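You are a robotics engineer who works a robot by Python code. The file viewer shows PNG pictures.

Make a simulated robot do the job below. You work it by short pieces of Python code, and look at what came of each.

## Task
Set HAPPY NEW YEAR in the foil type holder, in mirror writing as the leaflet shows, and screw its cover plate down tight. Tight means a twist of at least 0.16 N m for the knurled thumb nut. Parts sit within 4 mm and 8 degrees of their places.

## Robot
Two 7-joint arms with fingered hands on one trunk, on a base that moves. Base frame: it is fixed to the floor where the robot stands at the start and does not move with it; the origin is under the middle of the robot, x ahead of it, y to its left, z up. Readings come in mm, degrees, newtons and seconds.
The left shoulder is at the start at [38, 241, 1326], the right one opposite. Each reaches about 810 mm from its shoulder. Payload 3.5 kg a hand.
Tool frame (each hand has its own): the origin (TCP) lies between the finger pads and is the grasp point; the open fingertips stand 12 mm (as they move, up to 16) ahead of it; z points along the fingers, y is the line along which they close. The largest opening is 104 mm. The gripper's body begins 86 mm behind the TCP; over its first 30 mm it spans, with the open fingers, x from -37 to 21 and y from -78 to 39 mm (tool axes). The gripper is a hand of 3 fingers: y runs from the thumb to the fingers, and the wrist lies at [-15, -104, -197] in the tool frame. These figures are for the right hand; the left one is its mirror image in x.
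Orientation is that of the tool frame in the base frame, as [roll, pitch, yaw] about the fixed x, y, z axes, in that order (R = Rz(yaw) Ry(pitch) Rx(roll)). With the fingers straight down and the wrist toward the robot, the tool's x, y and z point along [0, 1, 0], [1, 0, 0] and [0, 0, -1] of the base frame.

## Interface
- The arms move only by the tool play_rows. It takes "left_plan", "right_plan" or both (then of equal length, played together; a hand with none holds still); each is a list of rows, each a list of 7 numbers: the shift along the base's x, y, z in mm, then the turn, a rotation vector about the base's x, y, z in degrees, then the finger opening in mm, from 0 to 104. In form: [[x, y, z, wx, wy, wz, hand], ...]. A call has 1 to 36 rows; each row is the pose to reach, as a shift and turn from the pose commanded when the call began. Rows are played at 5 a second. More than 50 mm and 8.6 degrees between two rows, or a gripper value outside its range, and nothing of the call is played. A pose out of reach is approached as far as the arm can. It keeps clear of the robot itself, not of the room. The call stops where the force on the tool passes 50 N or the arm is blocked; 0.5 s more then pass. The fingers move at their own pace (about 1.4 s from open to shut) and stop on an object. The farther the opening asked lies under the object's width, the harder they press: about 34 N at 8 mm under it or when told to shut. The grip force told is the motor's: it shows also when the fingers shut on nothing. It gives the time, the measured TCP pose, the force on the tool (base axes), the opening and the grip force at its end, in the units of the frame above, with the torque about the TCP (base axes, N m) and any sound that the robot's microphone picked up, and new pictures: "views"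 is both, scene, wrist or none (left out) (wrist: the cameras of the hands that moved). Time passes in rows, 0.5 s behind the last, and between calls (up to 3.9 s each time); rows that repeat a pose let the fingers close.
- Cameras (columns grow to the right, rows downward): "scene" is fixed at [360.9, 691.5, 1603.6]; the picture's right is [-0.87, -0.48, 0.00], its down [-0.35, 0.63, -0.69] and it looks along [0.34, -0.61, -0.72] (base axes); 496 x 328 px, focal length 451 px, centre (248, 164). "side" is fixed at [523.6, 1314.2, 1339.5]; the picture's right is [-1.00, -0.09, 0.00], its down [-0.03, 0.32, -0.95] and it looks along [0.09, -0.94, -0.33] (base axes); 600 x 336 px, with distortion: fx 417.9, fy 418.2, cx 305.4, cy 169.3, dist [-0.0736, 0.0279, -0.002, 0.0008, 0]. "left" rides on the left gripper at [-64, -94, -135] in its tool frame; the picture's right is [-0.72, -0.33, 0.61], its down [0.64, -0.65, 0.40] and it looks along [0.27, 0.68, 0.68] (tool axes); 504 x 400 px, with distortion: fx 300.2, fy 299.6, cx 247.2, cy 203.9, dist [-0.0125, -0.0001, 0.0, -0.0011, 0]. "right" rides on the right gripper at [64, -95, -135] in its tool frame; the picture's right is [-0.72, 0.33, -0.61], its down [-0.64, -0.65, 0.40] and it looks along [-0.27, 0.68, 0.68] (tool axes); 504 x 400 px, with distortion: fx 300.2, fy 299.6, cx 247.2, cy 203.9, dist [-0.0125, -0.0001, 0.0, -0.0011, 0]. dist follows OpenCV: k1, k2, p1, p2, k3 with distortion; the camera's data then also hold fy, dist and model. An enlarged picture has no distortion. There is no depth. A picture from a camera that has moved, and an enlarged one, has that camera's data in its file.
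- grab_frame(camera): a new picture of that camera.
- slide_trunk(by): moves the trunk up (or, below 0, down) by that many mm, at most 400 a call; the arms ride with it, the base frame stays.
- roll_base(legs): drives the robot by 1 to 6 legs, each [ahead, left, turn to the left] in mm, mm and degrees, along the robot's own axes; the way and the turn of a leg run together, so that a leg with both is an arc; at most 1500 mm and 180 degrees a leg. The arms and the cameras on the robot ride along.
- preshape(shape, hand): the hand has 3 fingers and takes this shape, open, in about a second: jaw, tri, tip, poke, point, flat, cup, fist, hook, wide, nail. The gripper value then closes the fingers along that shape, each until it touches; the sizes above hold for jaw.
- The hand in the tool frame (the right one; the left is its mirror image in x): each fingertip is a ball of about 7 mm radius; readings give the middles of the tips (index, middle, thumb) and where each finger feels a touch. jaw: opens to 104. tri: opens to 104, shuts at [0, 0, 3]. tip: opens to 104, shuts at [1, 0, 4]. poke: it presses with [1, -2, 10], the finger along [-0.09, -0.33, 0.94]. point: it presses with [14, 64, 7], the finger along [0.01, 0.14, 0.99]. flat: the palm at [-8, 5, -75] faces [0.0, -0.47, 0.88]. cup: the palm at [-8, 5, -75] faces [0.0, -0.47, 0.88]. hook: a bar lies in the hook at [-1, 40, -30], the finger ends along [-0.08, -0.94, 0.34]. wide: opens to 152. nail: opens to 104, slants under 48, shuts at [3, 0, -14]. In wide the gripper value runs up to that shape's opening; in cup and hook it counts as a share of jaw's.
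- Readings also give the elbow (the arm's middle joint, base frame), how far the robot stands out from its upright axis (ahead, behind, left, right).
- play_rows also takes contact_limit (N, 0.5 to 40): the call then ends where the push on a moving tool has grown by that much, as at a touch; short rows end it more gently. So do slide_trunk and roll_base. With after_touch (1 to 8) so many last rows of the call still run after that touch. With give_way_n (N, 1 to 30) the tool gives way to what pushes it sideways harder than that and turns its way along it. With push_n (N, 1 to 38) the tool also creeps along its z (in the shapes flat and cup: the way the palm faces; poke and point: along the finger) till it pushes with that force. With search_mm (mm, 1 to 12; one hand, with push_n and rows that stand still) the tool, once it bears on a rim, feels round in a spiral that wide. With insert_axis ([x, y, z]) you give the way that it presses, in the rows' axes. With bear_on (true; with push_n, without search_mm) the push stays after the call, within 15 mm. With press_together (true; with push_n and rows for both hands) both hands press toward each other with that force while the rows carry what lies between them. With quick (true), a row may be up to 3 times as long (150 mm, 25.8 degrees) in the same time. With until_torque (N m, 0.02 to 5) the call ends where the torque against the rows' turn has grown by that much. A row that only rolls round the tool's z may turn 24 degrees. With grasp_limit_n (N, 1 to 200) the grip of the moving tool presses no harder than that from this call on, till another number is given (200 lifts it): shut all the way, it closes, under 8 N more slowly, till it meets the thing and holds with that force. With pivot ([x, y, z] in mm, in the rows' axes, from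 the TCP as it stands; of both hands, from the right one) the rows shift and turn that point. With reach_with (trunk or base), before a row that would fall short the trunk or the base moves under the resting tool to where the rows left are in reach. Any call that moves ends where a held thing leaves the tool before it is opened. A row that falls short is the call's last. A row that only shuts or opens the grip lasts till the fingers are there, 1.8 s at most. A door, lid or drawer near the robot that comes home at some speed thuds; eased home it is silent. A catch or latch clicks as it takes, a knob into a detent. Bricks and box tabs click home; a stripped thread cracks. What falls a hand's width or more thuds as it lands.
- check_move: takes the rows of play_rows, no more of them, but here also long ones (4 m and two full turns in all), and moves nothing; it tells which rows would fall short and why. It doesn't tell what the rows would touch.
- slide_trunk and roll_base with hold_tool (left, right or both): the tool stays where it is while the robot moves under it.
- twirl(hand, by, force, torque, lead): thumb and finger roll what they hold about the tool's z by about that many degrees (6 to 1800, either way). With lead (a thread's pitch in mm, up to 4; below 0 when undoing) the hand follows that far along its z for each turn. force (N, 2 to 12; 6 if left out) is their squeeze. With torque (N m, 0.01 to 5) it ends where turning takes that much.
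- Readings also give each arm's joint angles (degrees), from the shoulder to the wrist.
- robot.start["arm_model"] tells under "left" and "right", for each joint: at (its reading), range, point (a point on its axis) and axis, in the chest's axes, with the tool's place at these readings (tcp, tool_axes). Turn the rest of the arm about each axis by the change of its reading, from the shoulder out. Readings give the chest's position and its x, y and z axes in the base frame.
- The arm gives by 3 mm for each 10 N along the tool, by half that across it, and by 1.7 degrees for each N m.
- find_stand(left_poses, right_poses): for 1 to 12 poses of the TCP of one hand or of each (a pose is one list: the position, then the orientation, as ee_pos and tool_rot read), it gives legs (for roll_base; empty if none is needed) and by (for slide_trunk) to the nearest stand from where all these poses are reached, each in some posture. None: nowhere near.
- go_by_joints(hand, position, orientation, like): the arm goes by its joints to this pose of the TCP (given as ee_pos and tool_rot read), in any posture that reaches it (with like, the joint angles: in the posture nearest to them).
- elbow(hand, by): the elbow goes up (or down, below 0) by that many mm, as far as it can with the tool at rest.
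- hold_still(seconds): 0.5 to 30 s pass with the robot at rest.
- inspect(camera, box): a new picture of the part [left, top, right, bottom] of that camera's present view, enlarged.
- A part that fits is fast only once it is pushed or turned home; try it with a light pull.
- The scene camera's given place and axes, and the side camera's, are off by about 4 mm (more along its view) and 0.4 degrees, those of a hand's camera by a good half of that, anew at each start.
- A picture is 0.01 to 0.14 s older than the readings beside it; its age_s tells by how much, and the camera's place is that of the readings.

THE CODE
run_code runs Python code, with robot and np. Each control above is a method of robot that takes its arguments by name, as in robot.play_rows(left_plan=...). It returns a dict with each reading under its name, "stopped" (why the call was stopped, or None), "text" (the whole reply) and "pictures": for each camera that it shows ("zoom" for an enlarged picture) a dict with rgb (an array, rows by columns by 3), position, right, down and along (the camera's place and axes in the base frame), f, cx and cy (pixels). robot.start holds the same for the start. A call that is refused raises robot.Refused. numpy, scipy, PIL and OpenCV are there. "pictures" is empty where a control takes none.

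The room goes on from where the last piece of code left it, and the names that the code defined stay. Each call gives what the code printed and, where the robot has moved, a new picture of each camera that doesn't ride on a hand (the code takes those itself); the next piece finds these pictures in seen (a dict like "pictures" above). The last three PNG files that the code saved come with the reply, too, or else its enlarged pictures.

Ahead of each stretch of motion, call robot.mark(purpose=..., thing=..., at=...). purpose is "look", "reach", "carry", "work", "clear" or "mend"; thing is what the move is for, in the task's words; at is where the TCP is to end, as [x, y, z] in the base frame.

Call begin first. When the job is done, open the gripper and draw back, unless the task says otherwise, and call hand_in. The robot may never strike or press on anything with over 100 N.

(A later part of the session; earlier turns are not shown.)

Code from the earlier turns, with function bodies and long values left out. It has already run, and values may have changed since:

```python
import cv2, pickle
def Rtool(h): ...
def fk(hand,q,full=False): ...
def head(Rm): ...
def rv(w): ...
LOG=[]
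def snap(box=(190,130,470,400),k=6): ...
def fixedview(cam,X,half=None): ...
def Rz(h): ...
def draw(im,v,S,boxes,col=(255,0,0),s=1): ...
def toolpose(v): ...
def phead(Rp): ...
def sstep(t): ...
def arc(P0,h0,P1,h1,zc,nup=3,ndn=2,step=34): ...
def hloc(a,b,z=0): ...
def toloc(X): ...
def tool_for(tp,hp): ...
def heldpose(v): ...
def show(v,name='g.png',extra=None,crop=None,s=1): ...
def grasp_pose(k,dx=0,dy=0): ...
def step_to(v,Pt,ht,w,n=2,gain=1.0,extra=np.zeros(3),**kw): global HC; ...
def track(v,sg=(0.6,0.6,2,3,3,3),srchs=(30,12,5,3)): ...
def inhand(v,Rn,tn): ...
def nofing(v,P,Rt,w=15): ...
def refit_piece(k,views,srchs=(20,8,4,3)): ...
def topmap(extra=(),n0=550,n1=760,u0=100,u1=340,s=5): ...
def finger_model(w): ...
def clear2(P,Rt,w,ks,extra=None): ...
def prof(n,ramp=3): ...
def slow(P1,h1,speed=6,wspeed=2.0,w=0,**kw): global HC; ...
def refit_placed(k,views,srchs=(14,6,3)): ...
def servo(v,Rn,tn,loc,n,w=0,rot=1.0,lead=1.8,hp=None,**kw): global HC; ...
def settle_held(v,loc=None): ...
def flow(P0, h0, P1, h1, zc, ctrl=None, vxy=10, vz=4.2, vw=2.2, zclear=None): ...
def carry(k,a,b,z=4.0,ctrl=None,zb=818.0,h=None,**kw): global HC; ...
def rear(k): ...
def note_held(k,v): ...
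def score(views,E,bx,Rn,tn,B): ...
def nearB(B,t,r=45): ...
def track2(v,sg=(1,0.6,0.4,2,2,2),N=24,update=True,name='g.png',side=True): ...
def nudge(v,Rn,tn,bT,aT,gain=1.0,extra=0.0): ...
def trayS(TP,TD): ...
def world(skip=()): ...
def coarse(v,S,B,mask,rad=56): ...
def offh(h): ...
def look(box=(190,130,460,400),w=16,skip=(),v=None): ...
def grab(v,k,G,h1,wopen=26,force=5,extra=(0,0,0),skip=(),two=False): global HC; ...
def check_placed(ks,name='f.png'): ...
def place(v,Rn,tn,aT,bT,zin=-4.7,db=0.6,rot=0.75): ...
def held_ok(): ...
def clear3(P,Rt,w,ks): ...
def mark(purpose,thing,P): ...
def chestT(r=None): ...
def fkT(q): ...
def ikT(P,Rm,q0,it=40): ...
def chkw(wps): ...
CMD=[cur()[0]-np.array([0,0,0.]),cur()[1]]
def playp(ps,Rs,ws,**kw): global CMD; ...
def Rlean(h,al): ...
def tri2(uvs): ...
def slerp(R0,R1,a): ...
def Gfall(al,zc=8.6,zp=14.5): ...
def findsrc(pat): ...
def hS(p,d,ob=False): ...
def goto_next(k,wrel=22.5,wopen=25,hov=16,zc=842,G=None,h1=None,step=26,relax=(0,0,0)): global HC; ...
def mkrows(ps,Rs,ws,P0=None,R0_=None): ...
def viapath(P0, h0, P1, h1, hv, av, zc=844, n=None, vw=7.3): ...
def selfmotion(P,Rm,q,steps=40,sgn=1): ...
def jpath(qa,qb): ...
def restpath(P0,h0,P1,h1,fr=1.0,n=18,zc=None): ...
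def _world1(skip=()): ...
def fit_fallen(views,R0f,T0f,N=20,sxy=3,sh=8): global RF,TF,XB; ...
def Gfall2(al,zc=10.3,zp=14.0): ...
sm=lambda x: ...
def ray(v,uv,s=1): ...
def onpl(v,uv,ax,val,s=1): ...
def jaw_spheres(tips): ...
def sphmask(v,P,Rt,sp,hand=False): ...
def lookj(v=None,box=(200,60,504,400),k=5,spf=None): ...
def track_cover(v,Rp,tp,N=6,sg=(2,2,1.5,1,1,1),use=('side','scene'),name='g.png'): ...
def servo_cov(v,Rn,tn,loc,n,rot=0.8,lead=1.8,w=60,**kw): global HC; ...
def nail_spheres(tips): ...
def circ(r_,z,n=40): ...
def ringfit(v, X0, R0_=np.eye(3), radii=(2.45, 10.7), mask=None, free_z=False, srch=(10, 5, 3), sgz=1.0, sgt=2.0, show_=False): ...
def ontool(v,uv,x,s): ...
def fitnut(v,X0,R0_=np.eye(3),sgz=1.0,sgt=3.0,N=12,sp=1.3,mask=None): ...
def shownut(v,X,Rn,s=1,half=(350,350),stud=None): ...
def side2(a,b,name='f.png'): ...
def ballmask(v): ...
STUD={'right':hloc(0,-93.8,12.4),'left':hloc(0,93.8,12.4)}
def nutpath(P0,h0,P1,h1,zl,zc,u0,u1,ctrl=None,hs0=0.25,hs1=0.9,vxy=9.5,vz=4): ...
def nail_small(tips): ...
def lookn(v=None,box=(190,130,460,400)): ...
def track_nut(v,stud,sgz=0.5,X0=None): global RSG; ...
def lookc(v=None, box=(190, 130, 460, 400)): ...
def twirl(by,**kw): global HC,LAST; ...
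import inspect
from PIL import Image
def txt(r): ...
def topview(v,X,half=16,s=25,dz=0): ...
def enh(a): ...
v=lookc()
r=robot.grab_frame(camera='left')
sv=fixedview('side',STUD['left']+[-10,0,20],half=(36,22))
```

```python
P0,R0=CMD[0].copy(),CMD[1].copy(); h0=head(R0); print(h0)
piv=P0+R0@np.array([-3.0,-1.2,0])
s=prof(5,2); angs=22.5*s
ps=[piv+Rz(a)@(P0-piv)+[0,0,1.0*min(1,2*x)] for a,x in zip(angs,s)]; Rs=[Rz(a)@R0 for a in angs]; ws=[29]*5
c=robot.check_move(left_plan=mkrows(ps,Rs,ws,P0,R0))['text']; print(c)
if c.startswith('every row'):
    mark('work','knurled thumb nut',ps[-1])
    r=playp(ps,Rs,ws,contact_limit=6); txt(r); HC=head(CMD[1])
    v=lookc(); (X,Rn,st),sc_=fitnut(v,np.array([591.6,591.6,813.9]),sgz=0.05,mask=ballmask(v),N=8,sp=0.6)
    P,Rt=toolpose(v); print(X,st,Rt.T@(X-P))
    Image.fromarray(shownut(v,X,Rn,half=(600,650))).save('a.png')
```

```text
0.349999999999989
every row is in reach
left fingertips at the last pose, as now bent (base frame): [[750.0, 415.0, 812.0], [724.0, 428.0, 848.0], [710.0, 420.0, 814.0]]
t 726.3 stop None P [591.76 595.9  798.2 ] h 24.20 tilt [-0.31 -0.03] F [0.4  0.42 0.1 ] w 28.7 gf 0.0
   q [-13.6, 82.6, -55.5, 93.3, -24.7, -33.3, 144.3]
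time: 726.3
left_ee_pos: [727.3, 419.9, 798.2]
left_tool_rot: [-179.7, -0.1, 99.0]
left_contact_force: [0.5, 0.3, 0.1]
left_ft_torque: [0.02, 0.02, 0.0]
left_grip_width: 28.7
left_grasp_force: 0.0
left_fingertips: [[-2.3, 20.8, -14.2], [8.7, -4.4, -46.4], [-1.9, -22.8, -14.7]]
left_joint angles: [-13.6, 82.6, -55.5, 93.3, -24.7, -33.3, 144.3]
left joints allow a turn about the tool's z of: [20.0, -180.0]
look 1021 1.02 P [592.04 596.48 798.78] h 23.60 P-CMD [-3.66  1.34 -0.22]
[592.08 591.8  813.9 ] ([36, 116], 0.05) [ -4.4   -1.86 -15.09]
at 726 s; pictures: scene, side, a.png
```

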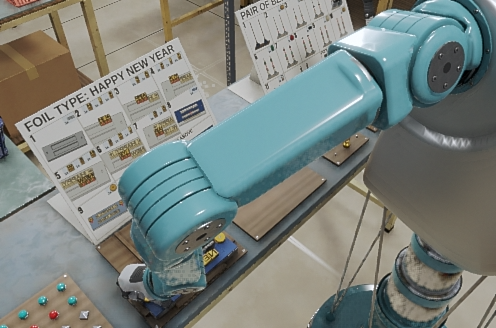

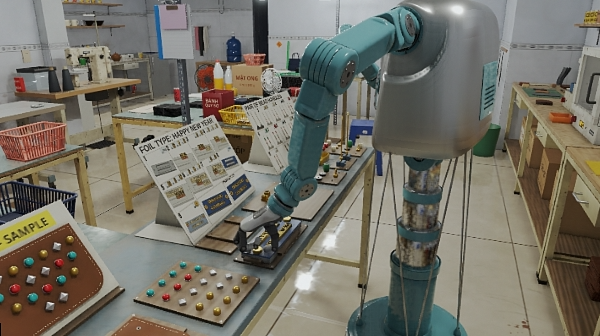

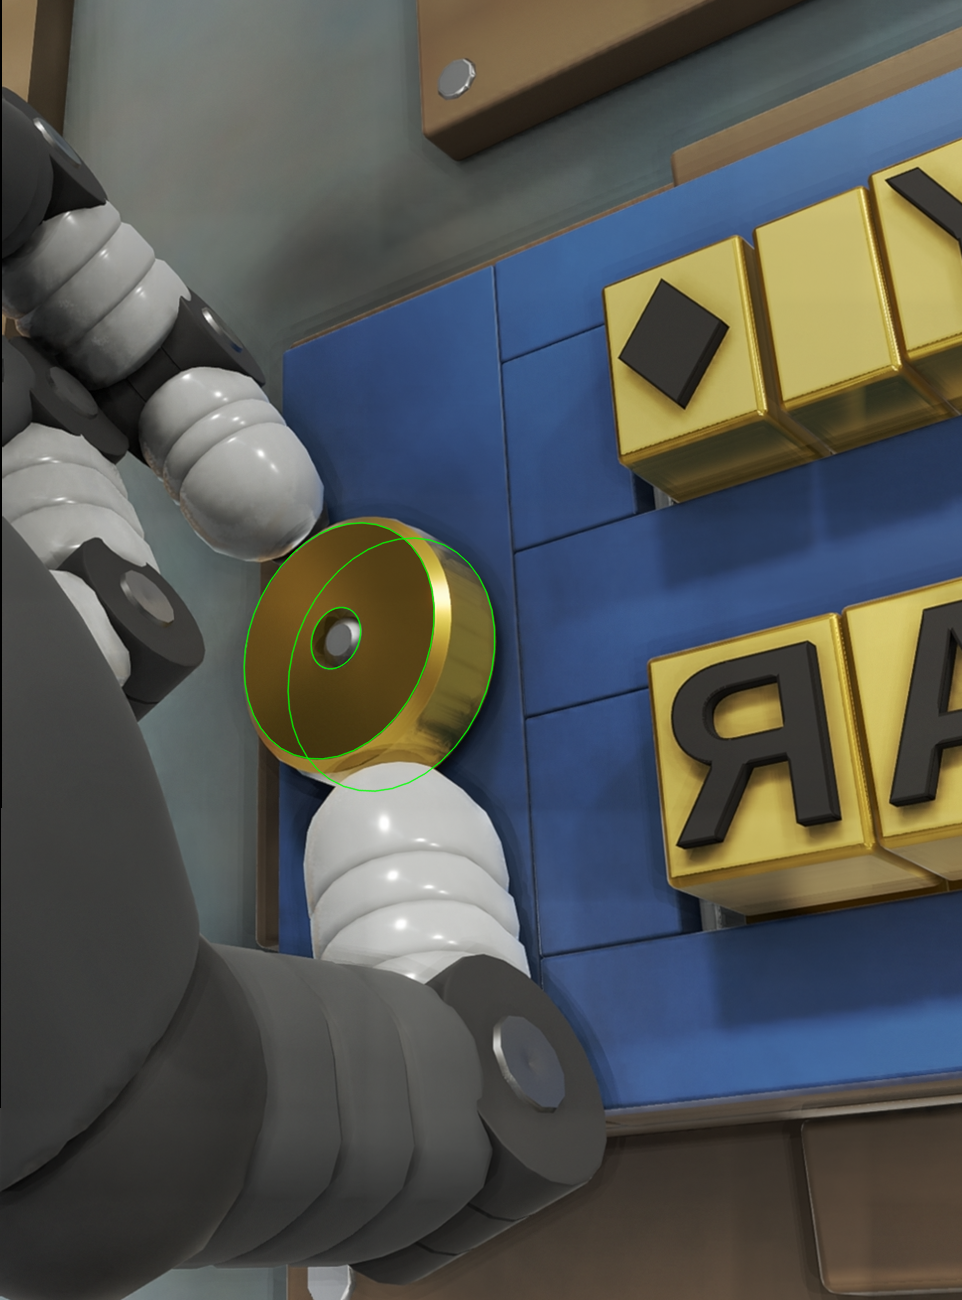

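```python
PA,RA=CMD[0].copy(),CMD[1].copy(); PE=P0+[0,0,1.5]; RE=R0.copy()
corr=RA@np.array([-1.3,0,0]); PB=PA+corr+[0,0,0.6]
mark('work','knurled thumb nut',PE)
r=playp([PB,PB,PB,PB],[RA]*4,[26,0,0,0],grasp_limit_n=22); txt(r); v0=snap((190,130,460,400),k=6)
s=np.arange(1,16)/15; angs=22.5*(1-s)
ps=[piv+Rz(a)@(P0-piv)+corr*(1-x)+[0,0,1.6] for a,x in zip(angs,s)]; Rs=[Rz(a)@R0 for a in angs]
r=playp(ps,Rs,[0]*15,until_torque=0.23); txt(r); HC=head(CMD[1]); print(HC)
v=lookc(); (X,Rn,st),sc_=fitnut(v,np.array([591.6,591.6,813.9]),sgz=0.05,mask=ballmask(v),N=8,sp=0.6)
P,Rt=toolpose(v); print(X,st,Rt.T@(X-P))
Image.fromarray(shownut(v,X,Rn,half=(600,650))).save('a.png')
```

```text
t 727.9 stop None P [592.61 594.68 799.  ] h 24.10 tilt [-0.31 -0.03] F [-1.52  0.62  4.8 ] w 18.0 gf 22.1
   q [-13.6, 82.8, -55.5, 93.5, -24.6, -33.5, 144.1]
time: 727.9
left_ee_pos: [727.8, 418.5, 799.0]
left_tool_rot: [-179.7, -0.1, 98.9]
left_contact_force: [-1.3, 1.0, 4.8]
left_mean force: [-0.95, 0.98, 2.83]
left_ft_torque: [0.0, -0.01, -0.04]
left_grip_width: 18.0
left_grasp_force: 22.1
left_fingertips: [[-3.0, 16.1, -14.4], [8.0, -4.3, -55.5], [-1.9, -18.2, -15.0]]
left_touch: [[-2.2, 10.8, -9.2], -, [-1.7, -12.5, -8.3]]
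left_joint angles: [-13.6, 82.8, -55.5, 93.5, -24.6, -33.5, 144.1]
left joints allow a turn about the tool's z of: [20.0, -180.0]
t 731.2 stop None P [593.93 595.56 800.  ] h 1.90 tilt [0.2  0.01] F [1.81 1.73 0.7 ] w 17.4 gf 21.5
   q [-18.2, 83.4, -52.8, 86.2, -64.4, -22.8, 164.9]
time: 731.2
left_ee_pos: [729.3, 419.0, 800.0]
left_tool_rot: [179.8, 0.0, 76.7]
left_contact_force: [2.2, 1.2, 0.7]
left_ft_torque: [-0.01, 0.0, 0.17]
left_grip_width: 17.4
left_grasp_force: 21.5
left_fingertips: [[-3.0, 16.1, -14.4], [8.3, -3.2, -59.3], [-3.6, -16.9, -15.1]]
left_touch: [[-4.5, 12.7, -8.2], -, [-6.2, -12.3, -8.8]]
left_joint angles: [-18.2, 83.4, -52.8, 86.2, -64.4, -22.8, 164.9]
left joints allow a turn about the tool's z of: [0.0, -210.0]
0.349999999999989
look 962 1.24 P [593.23 596.5  800.63] h 1.57 P-CMD [-3.71  1.58  1.03]
[591.86 591.82 813.9 ] ([30, 76], 0.08) [ -4.85  -1.51 -13.19]
at 731 s; pictures: scene, side, a.png
```

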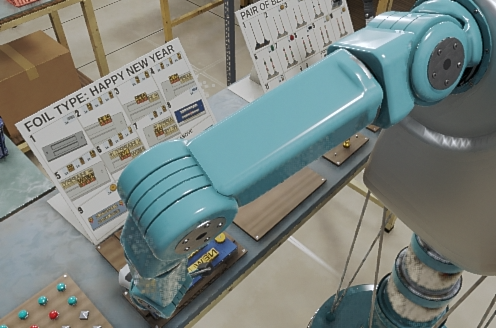

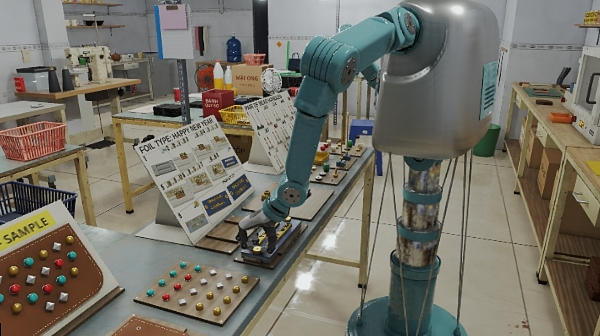

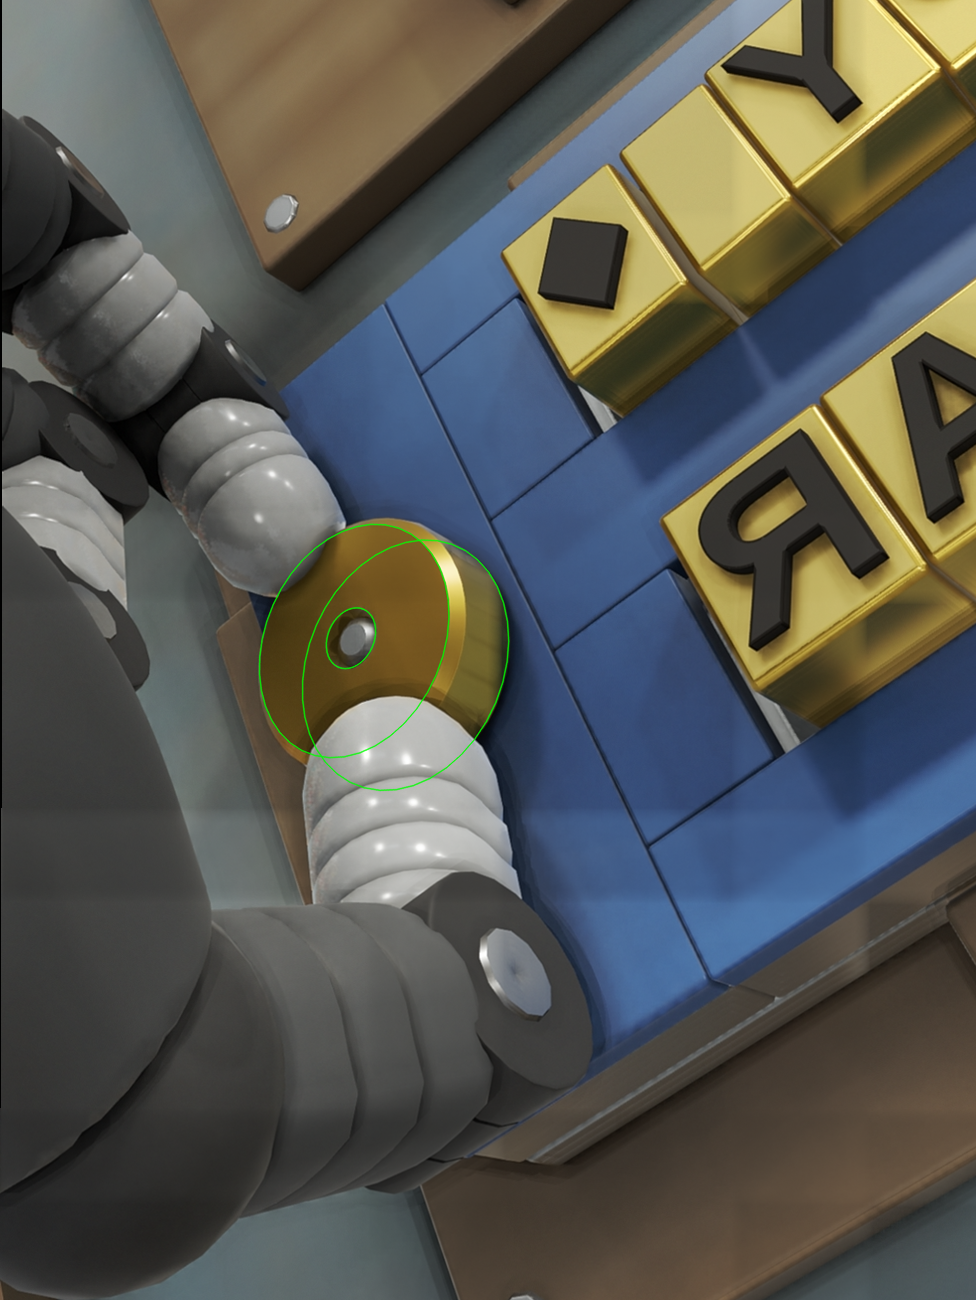

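```python
pose=lambda a,dz,c=1.0: piv+Rz(a)@(P0-piv)+corr*c+[0,0,dz]
s=prof(5,2); angs=[0,0]+list(22.5*s)
ps=[pose(0,1.6,0.3),pose(0,1.6,0.6)]+[pose(a,1.6) for a in angs[2:]]+[pose(22.5,1.6)]*3
Rs=[Rz(a)@R0 for a in angs]+[Rz(22.5)@R0]*3; ws=[28]*7+[0]*3
mark('work','knurled thumb nut',pose(0,1.4))
r=playp(ps,Rs,ws,grasp_limit_n=25); txt(r)
v0=lookc(); (X,Rn,st),sc_=fitnut(v0,np.array([591.6,591.6,813.9]),sgz=0.05,mask=ballmask(v0),N=8,sp=0.6)
P,Rt=toolpose(v0); print(X,st,Rt.T@(X-P))
Image.fromarray(shownut(v0,X,Rn,half=(600,650))).save('a.png')
```

```text
t 735.4 stop None P [593.27 595.69 801.4 ] h 24.00 tilt [-0.13  0.05] F [-0.21 -0.37  2.5 ] w 16.0 gf 24.7
   q [-14.7, 82.9, -54.3, 93.6, -24.7, -33.4, 144.0]
time: 735.4
left_ee_pos: [728.7, 419.3, 801.4]
left_tool_rot: [-179.9, -0.1, 98.8]
left_contact_force: [-0.3, -0.3, 2.5]
left_mean force: [-0.07, 1.07, 2.21]
left_ft_torque: [-0.08, -0.01, 0.0]
left_grip_width: 16.0
left_grasp_force: 24.7
left_fingertips: [[-3.4, 15.0, -13.4], [7.7, -2.6, -56.1], [-1.5, -18.1, -15.4]]
left_touch: [[-3.1, 11.1, -8.2], -, [-3.5, -13.3, -8.8]]
left_joint angles: [-14.7, 82.9, -54.3, 93.6, -24.7, -33.4, 144.0]
left joints allow a turn about the tool's z of: [20.0, -180.0]
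look 1072 1.07 P [592.08 595.87 801.02] h 23.83 P-CMD [-4.12  1.93  1.41]
[591.36 591.71 813.9 ] ([43, 69], 0.08) [ -3.65  -2.29 -12.85]
at 735 s; pictures: scene, side, a.png
```

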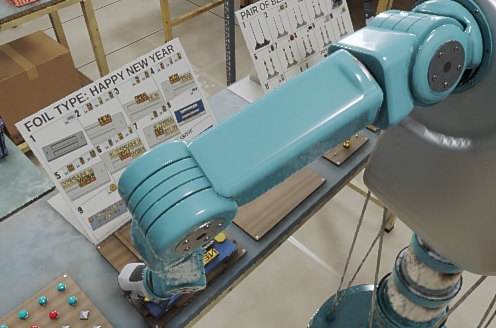

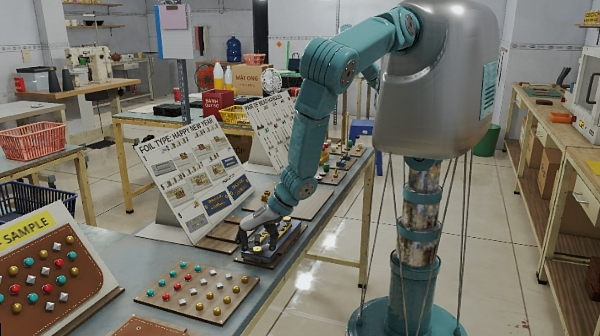

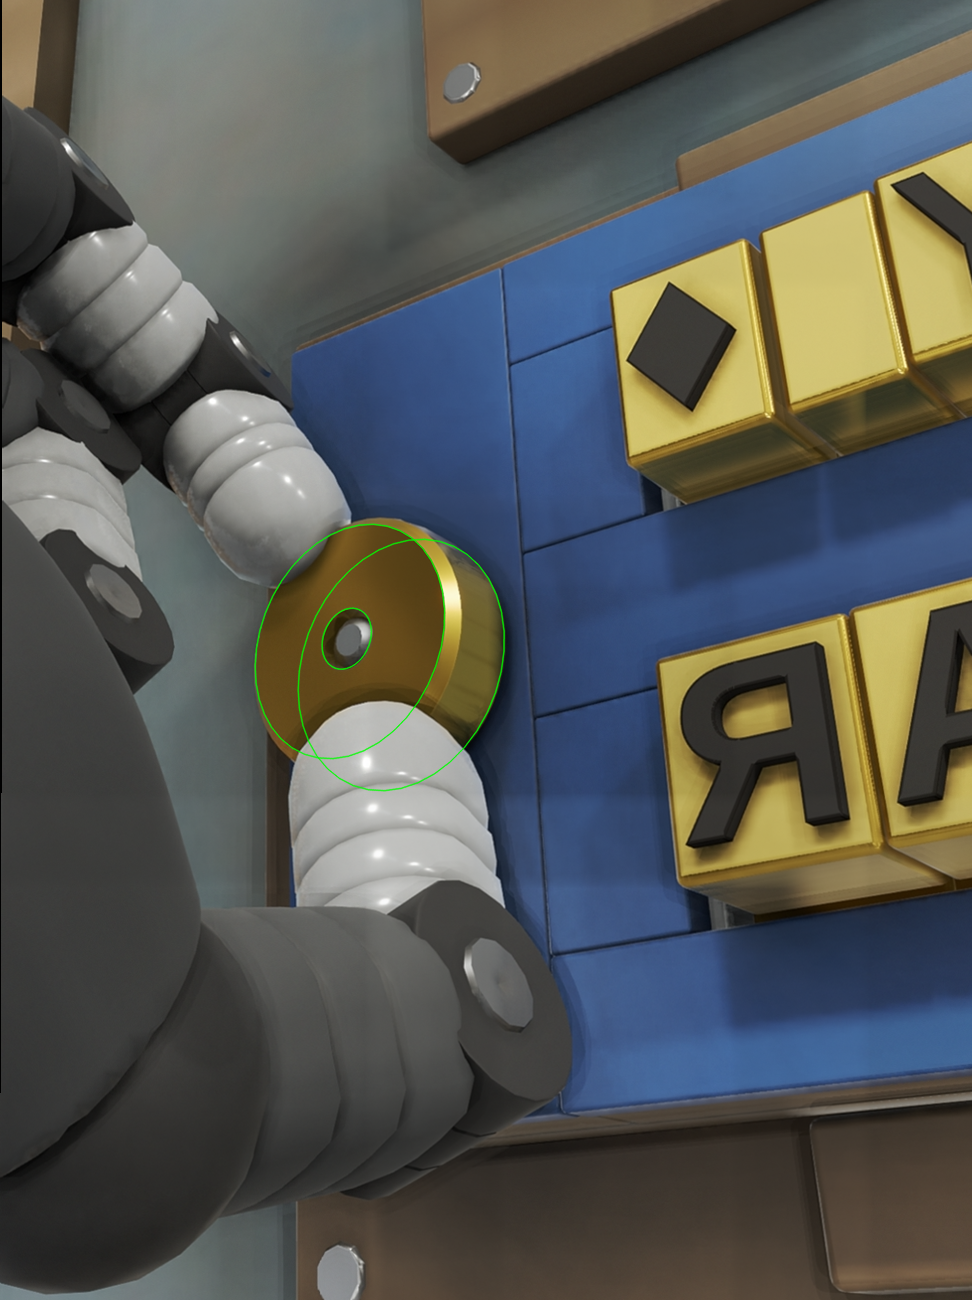

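```python
s=np.arange(1,16)/15; angs=22.5*(1-s)
ps=[pose(a,1.6-0.6*x) for a,x in zip(angs,s)]; Rs=[Rz(a)@R0 for a in angs]
r=playp(ps,Rs,[0]*15,until_torque=0.24); txt(r); HC=head(CMD[1]); print(HC)
v=lookc(); (X,Rn,st),sc_=fitnut(v,np.array([591.6,591.6,813.9]),sgz=0.05,mask=ballmask(v),N=8,sp=0.6)
P,Rt=toolpose(v); print(X,st,Rt.T@(X-P))
Image.fromarray(shownut(v,X,Rn,half=(600,650))).save('a.png')
```

```text
t 741.5 stop None P [594.33 594.84 801.3 ] h 2.30 tilt [-0.21  0.19] F [-1.44  2.62  2.8 ] w 15.6 gf 24.7
   q [-19.0, 83.3, -51.4, 86.5, -62.6, -22.3, 163.0]
time: 741.5
left_ee_pos: [729.5, 418.2, 801.3]
left_tool_rot: [-179.8, -0.2, 77.1]
left_contact_force: [-0.7, 2.9, 2.8]
left_ft_torque: [-0.02, 0.05, 0.24]
left_grip_width: 15.6
left_grasp_force: 24.7
left_fingertips: [[-3.4, 15.0, -13.4], [7.7, -2.3, -58.3], [-3.7, -18.3, -13.8]]
left_touch: [[-1.5, 11.4, -7.9], -, [-3.9, -12.6, -7.5]]
left_joint angles: [-19.0, 83.3, -51.4, 86.5, -62.6, -22.3, 163.0]
left joints allow a turn about the tool's z of: [0.0, -210.0]
0.349999999999989
look 933 1.08 P [593.85 595.84 801.3 ] h 1.74 P-CMD [-3.59  2.12  2.29]
[592.02 591.9  813.9 ] ([32, 70], 0.09) [ -4.06  -1.99 -12.55]
at 741 s; pictures: scene, side, a.png
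```

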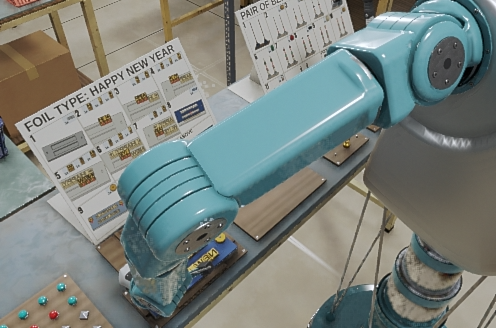

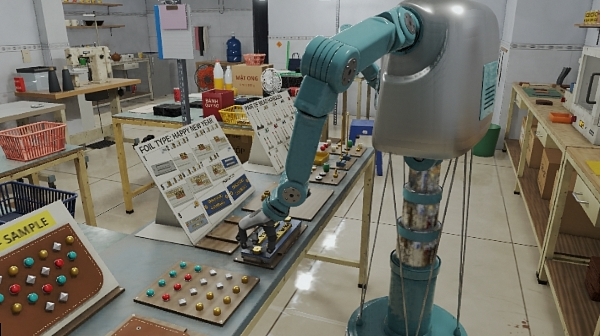

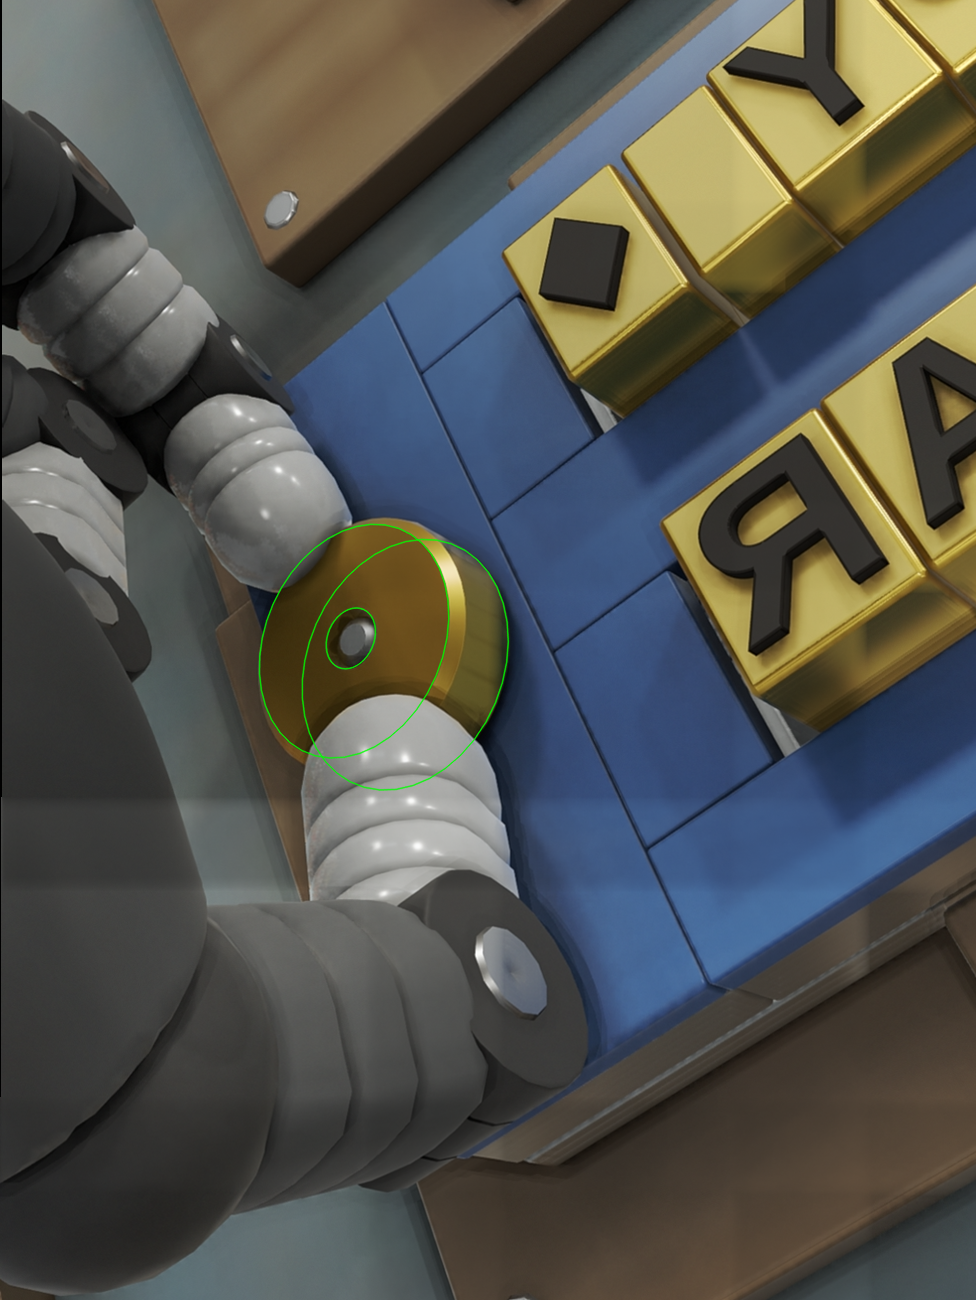

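```python
Pa,Ra=CMD[0].copy(),CMD[1].copy(); ha=head(Ra)
Pe=np.array([545.,560.,960.]); he=20.
ps=[Pa+[0,0,0.5],Pa+[0,0,1.5],Pa+[0,0,7],Pa+[0,0,17]]; Rs=[Ra]*4; ws=[27,28,29,31]
A=ps[-1]; s=np.cumsum([0.7,0.9,1,1,1,0.85,0.55,0.25]); s=s/s[-1]
for x in s:
    ps.append(A+(Pe-A)*[x**2,x**2,x]); Rs.append(Rtool(ha+(he-ha)*x)); ws.append(31+x*29)
c=robot.check_move(left_plan=mkrows(ps,Rs,ws,Pa,Ra))['text']; print(c)
if c.startswith('every row'):
    mark('clear','foil type holder',Pe)
    r=playp(ps,Rs,ws); txt(r); HC=he
    r=robot.grab_frame(camera='left'); Image.fromarray(cv2.resize(r['pictures']['left']['rgb'],None,fx=2,fy=2,interpolation=cv2.INTER_CUBIC)).save('a.png')
```

```text
every row is in reach
left fingertips at the last pose, as now bent (base frame): [[686.0, 398.0, 973.0], [668.0, 407.0, 1018.0], [653.0, 393.0, 974.0]]
t 745.5 stop None P [543.4 561.1 959.3] h 21.40 tilt [0.06 0.13] F [-0.29 -0.08  0.6 ] w 59.7 gf 0.1
   q [-5.5, 116.2, -75.5, 130.8, -32.3, -45.6, 160.0]
time: 745.5
left_ee_pos: [671.5, 399.0, 959.3]
left_tool_rot: [179.9, -0.1, 96.2]
left_contact_force: [-0.3, 0.0, 0.6]
left_ft_torque: [0.04, 0.01, -0.03]
left_grip_width: 59.7
left_grasp_force: 0.1
left_fingertips: [[-0.4, 36.7, -4.5], [9.0, -4.9, -47.7], [-0.1, -38.0, -5.8]]
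left_joint angles: [-5.5, 116.2, -75.5, 130.8, -32.3, -45.6, 160.0]
left joints allow a turn about the tool's z of: [30.0, -90.0]
at 746 s; pictures: scene, side, a.png
```

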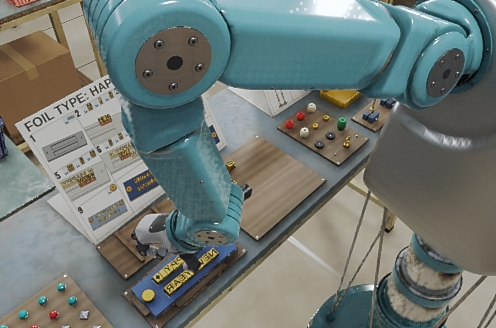

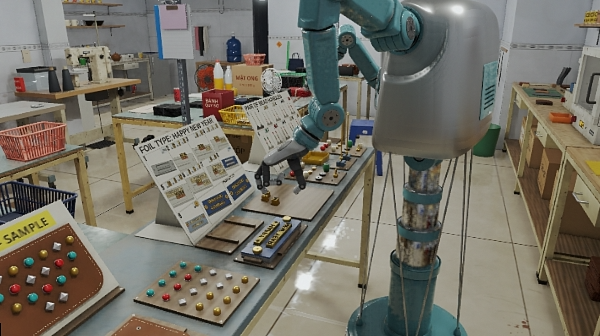

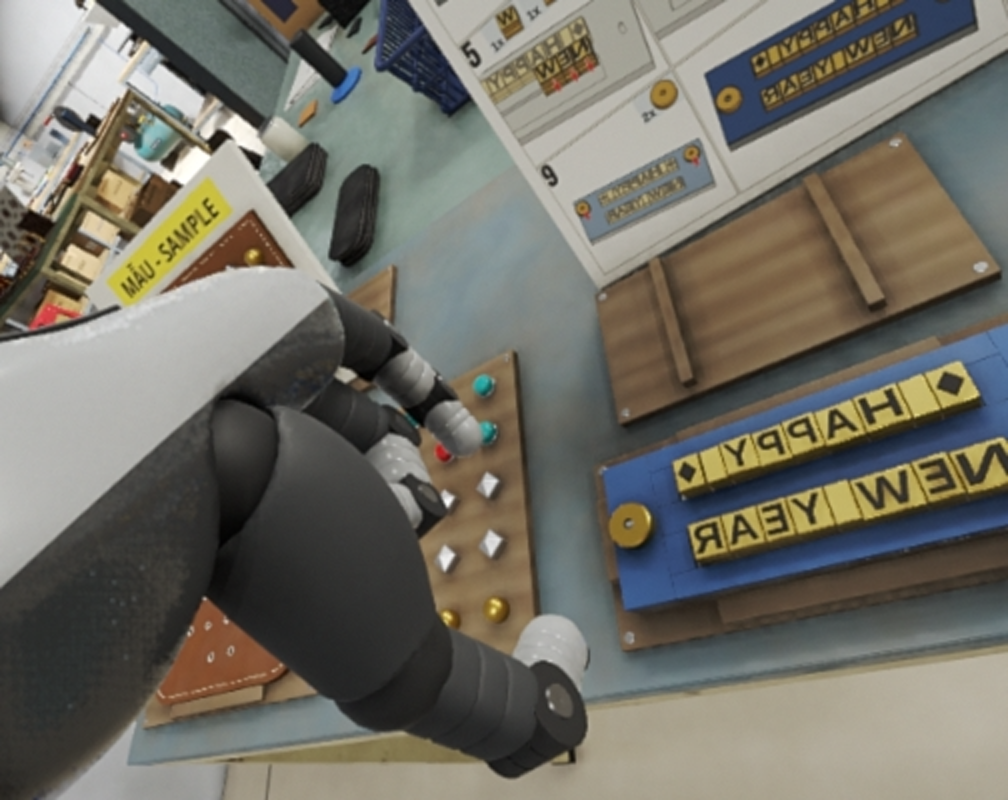

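```python
r=robot.inspect(camera='left',box=[280,0,504,330]); im=r['pictures']['zoom']['rgb']; print(im.shape)
a=robot.inspect(camera='left',box=[340,0,504,90])['pictures']['zoom']['rgb']; b=robot.inspect(camera='left',box=[290,160,504,320])['pictures']['zoom']['rgb']
a=cv2.resize(a,(1200,int(1200*a.shape[0]/a.shape[1])),interpolation=cv2.INTER_CUBIC); b=cv2.resize(b,(1200,int(1200*b.shape[0]/b.shape[1])),interpolation=cv2.INTER_CUBIC)
Image.fromarray(np.vstack([a,b])).save('a.png')
sv=fixedview('side',np.array([591.6,510,805.]),half=(48,30)); S,B=_world1(); im=cv2.resize(sv['rgb'],None,fx=3,fy=3,interpolation=cv2.INTER_CUBIC); im0=im.copy(); draw(im,sv,S,B,s=3)
Image.fromarray(im).save('b.png')
sv=fixedview('side',np.array([700,260,800.]),half=(48,30)); S,B=world(); im=cv2.resize(sv['rgb'],None,fx=2,fy=2,interpolation=cv2.INTER_CUBIC); draw(im,sv,S,B,s=2); Image.fromarray(im).save('c.png')
print([ (r_.get('time'),r_.get('sound')) for r_ in LOG if r_.get('sound')][-8:])
```

```text
(396, 504, 3)
[]
at 746 s; pictures: a.png, b.png, c.png
```

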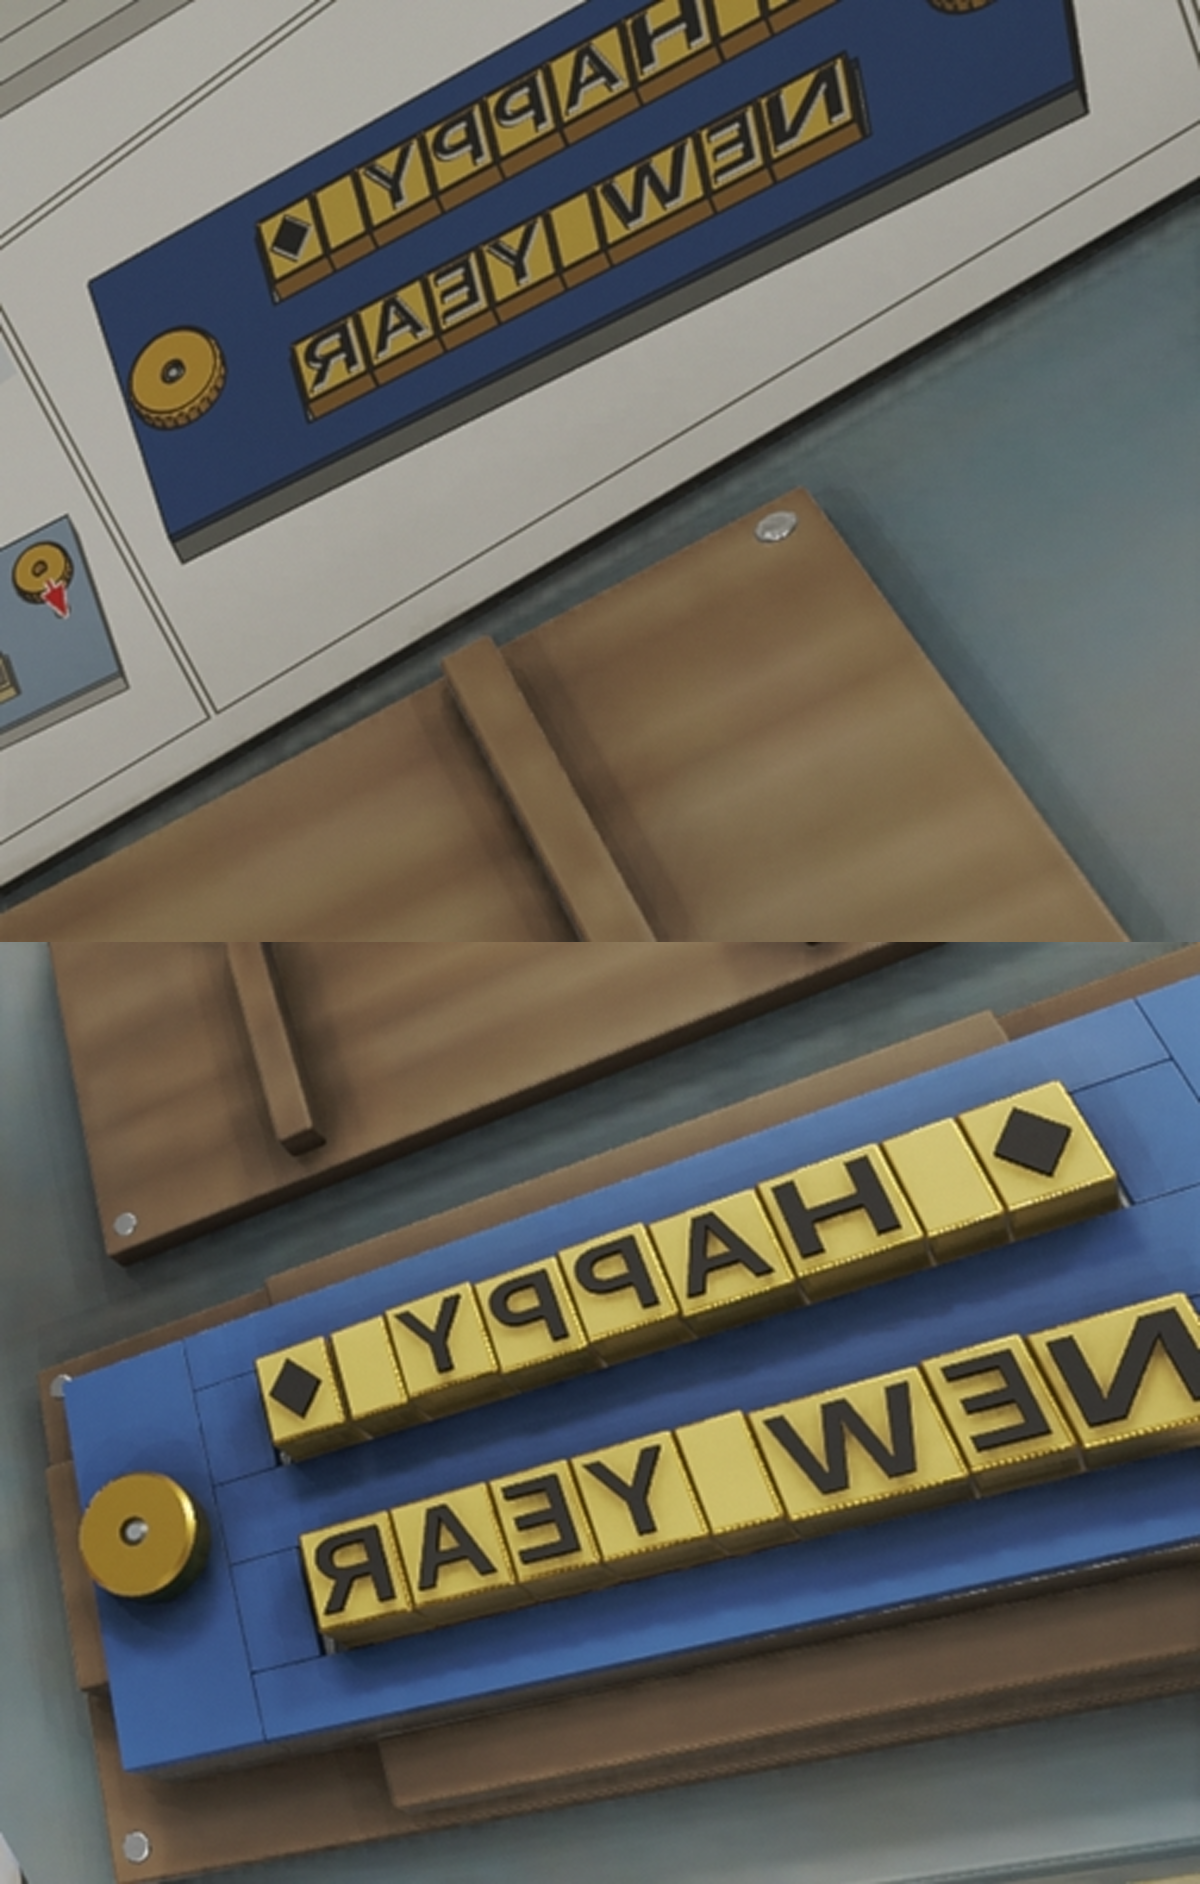

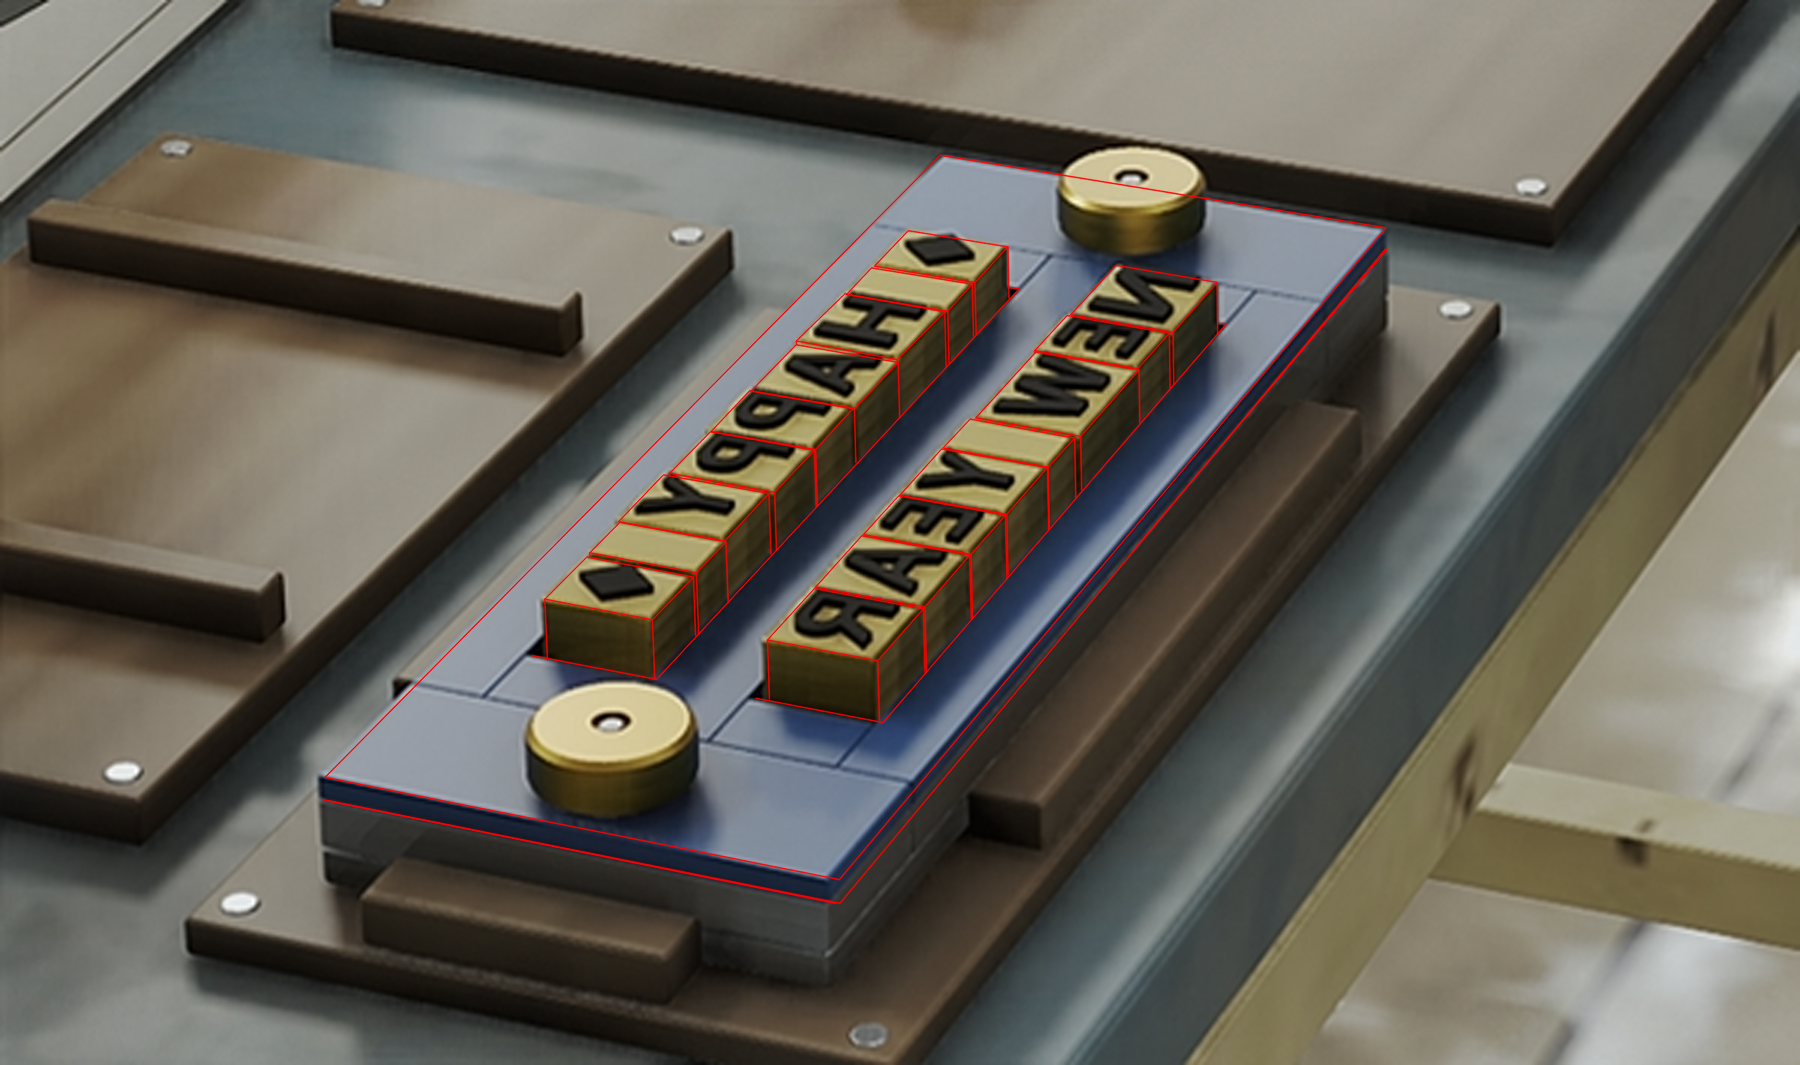

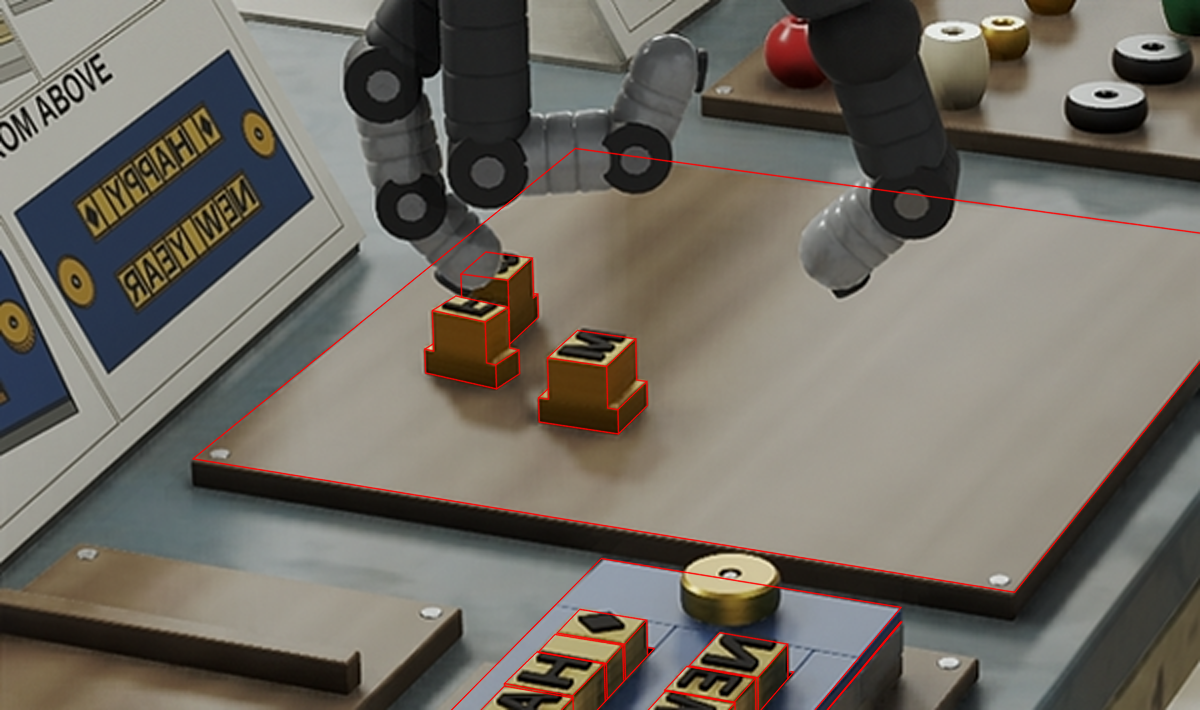

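Request:
hand_in()

```text
Handed in.
```

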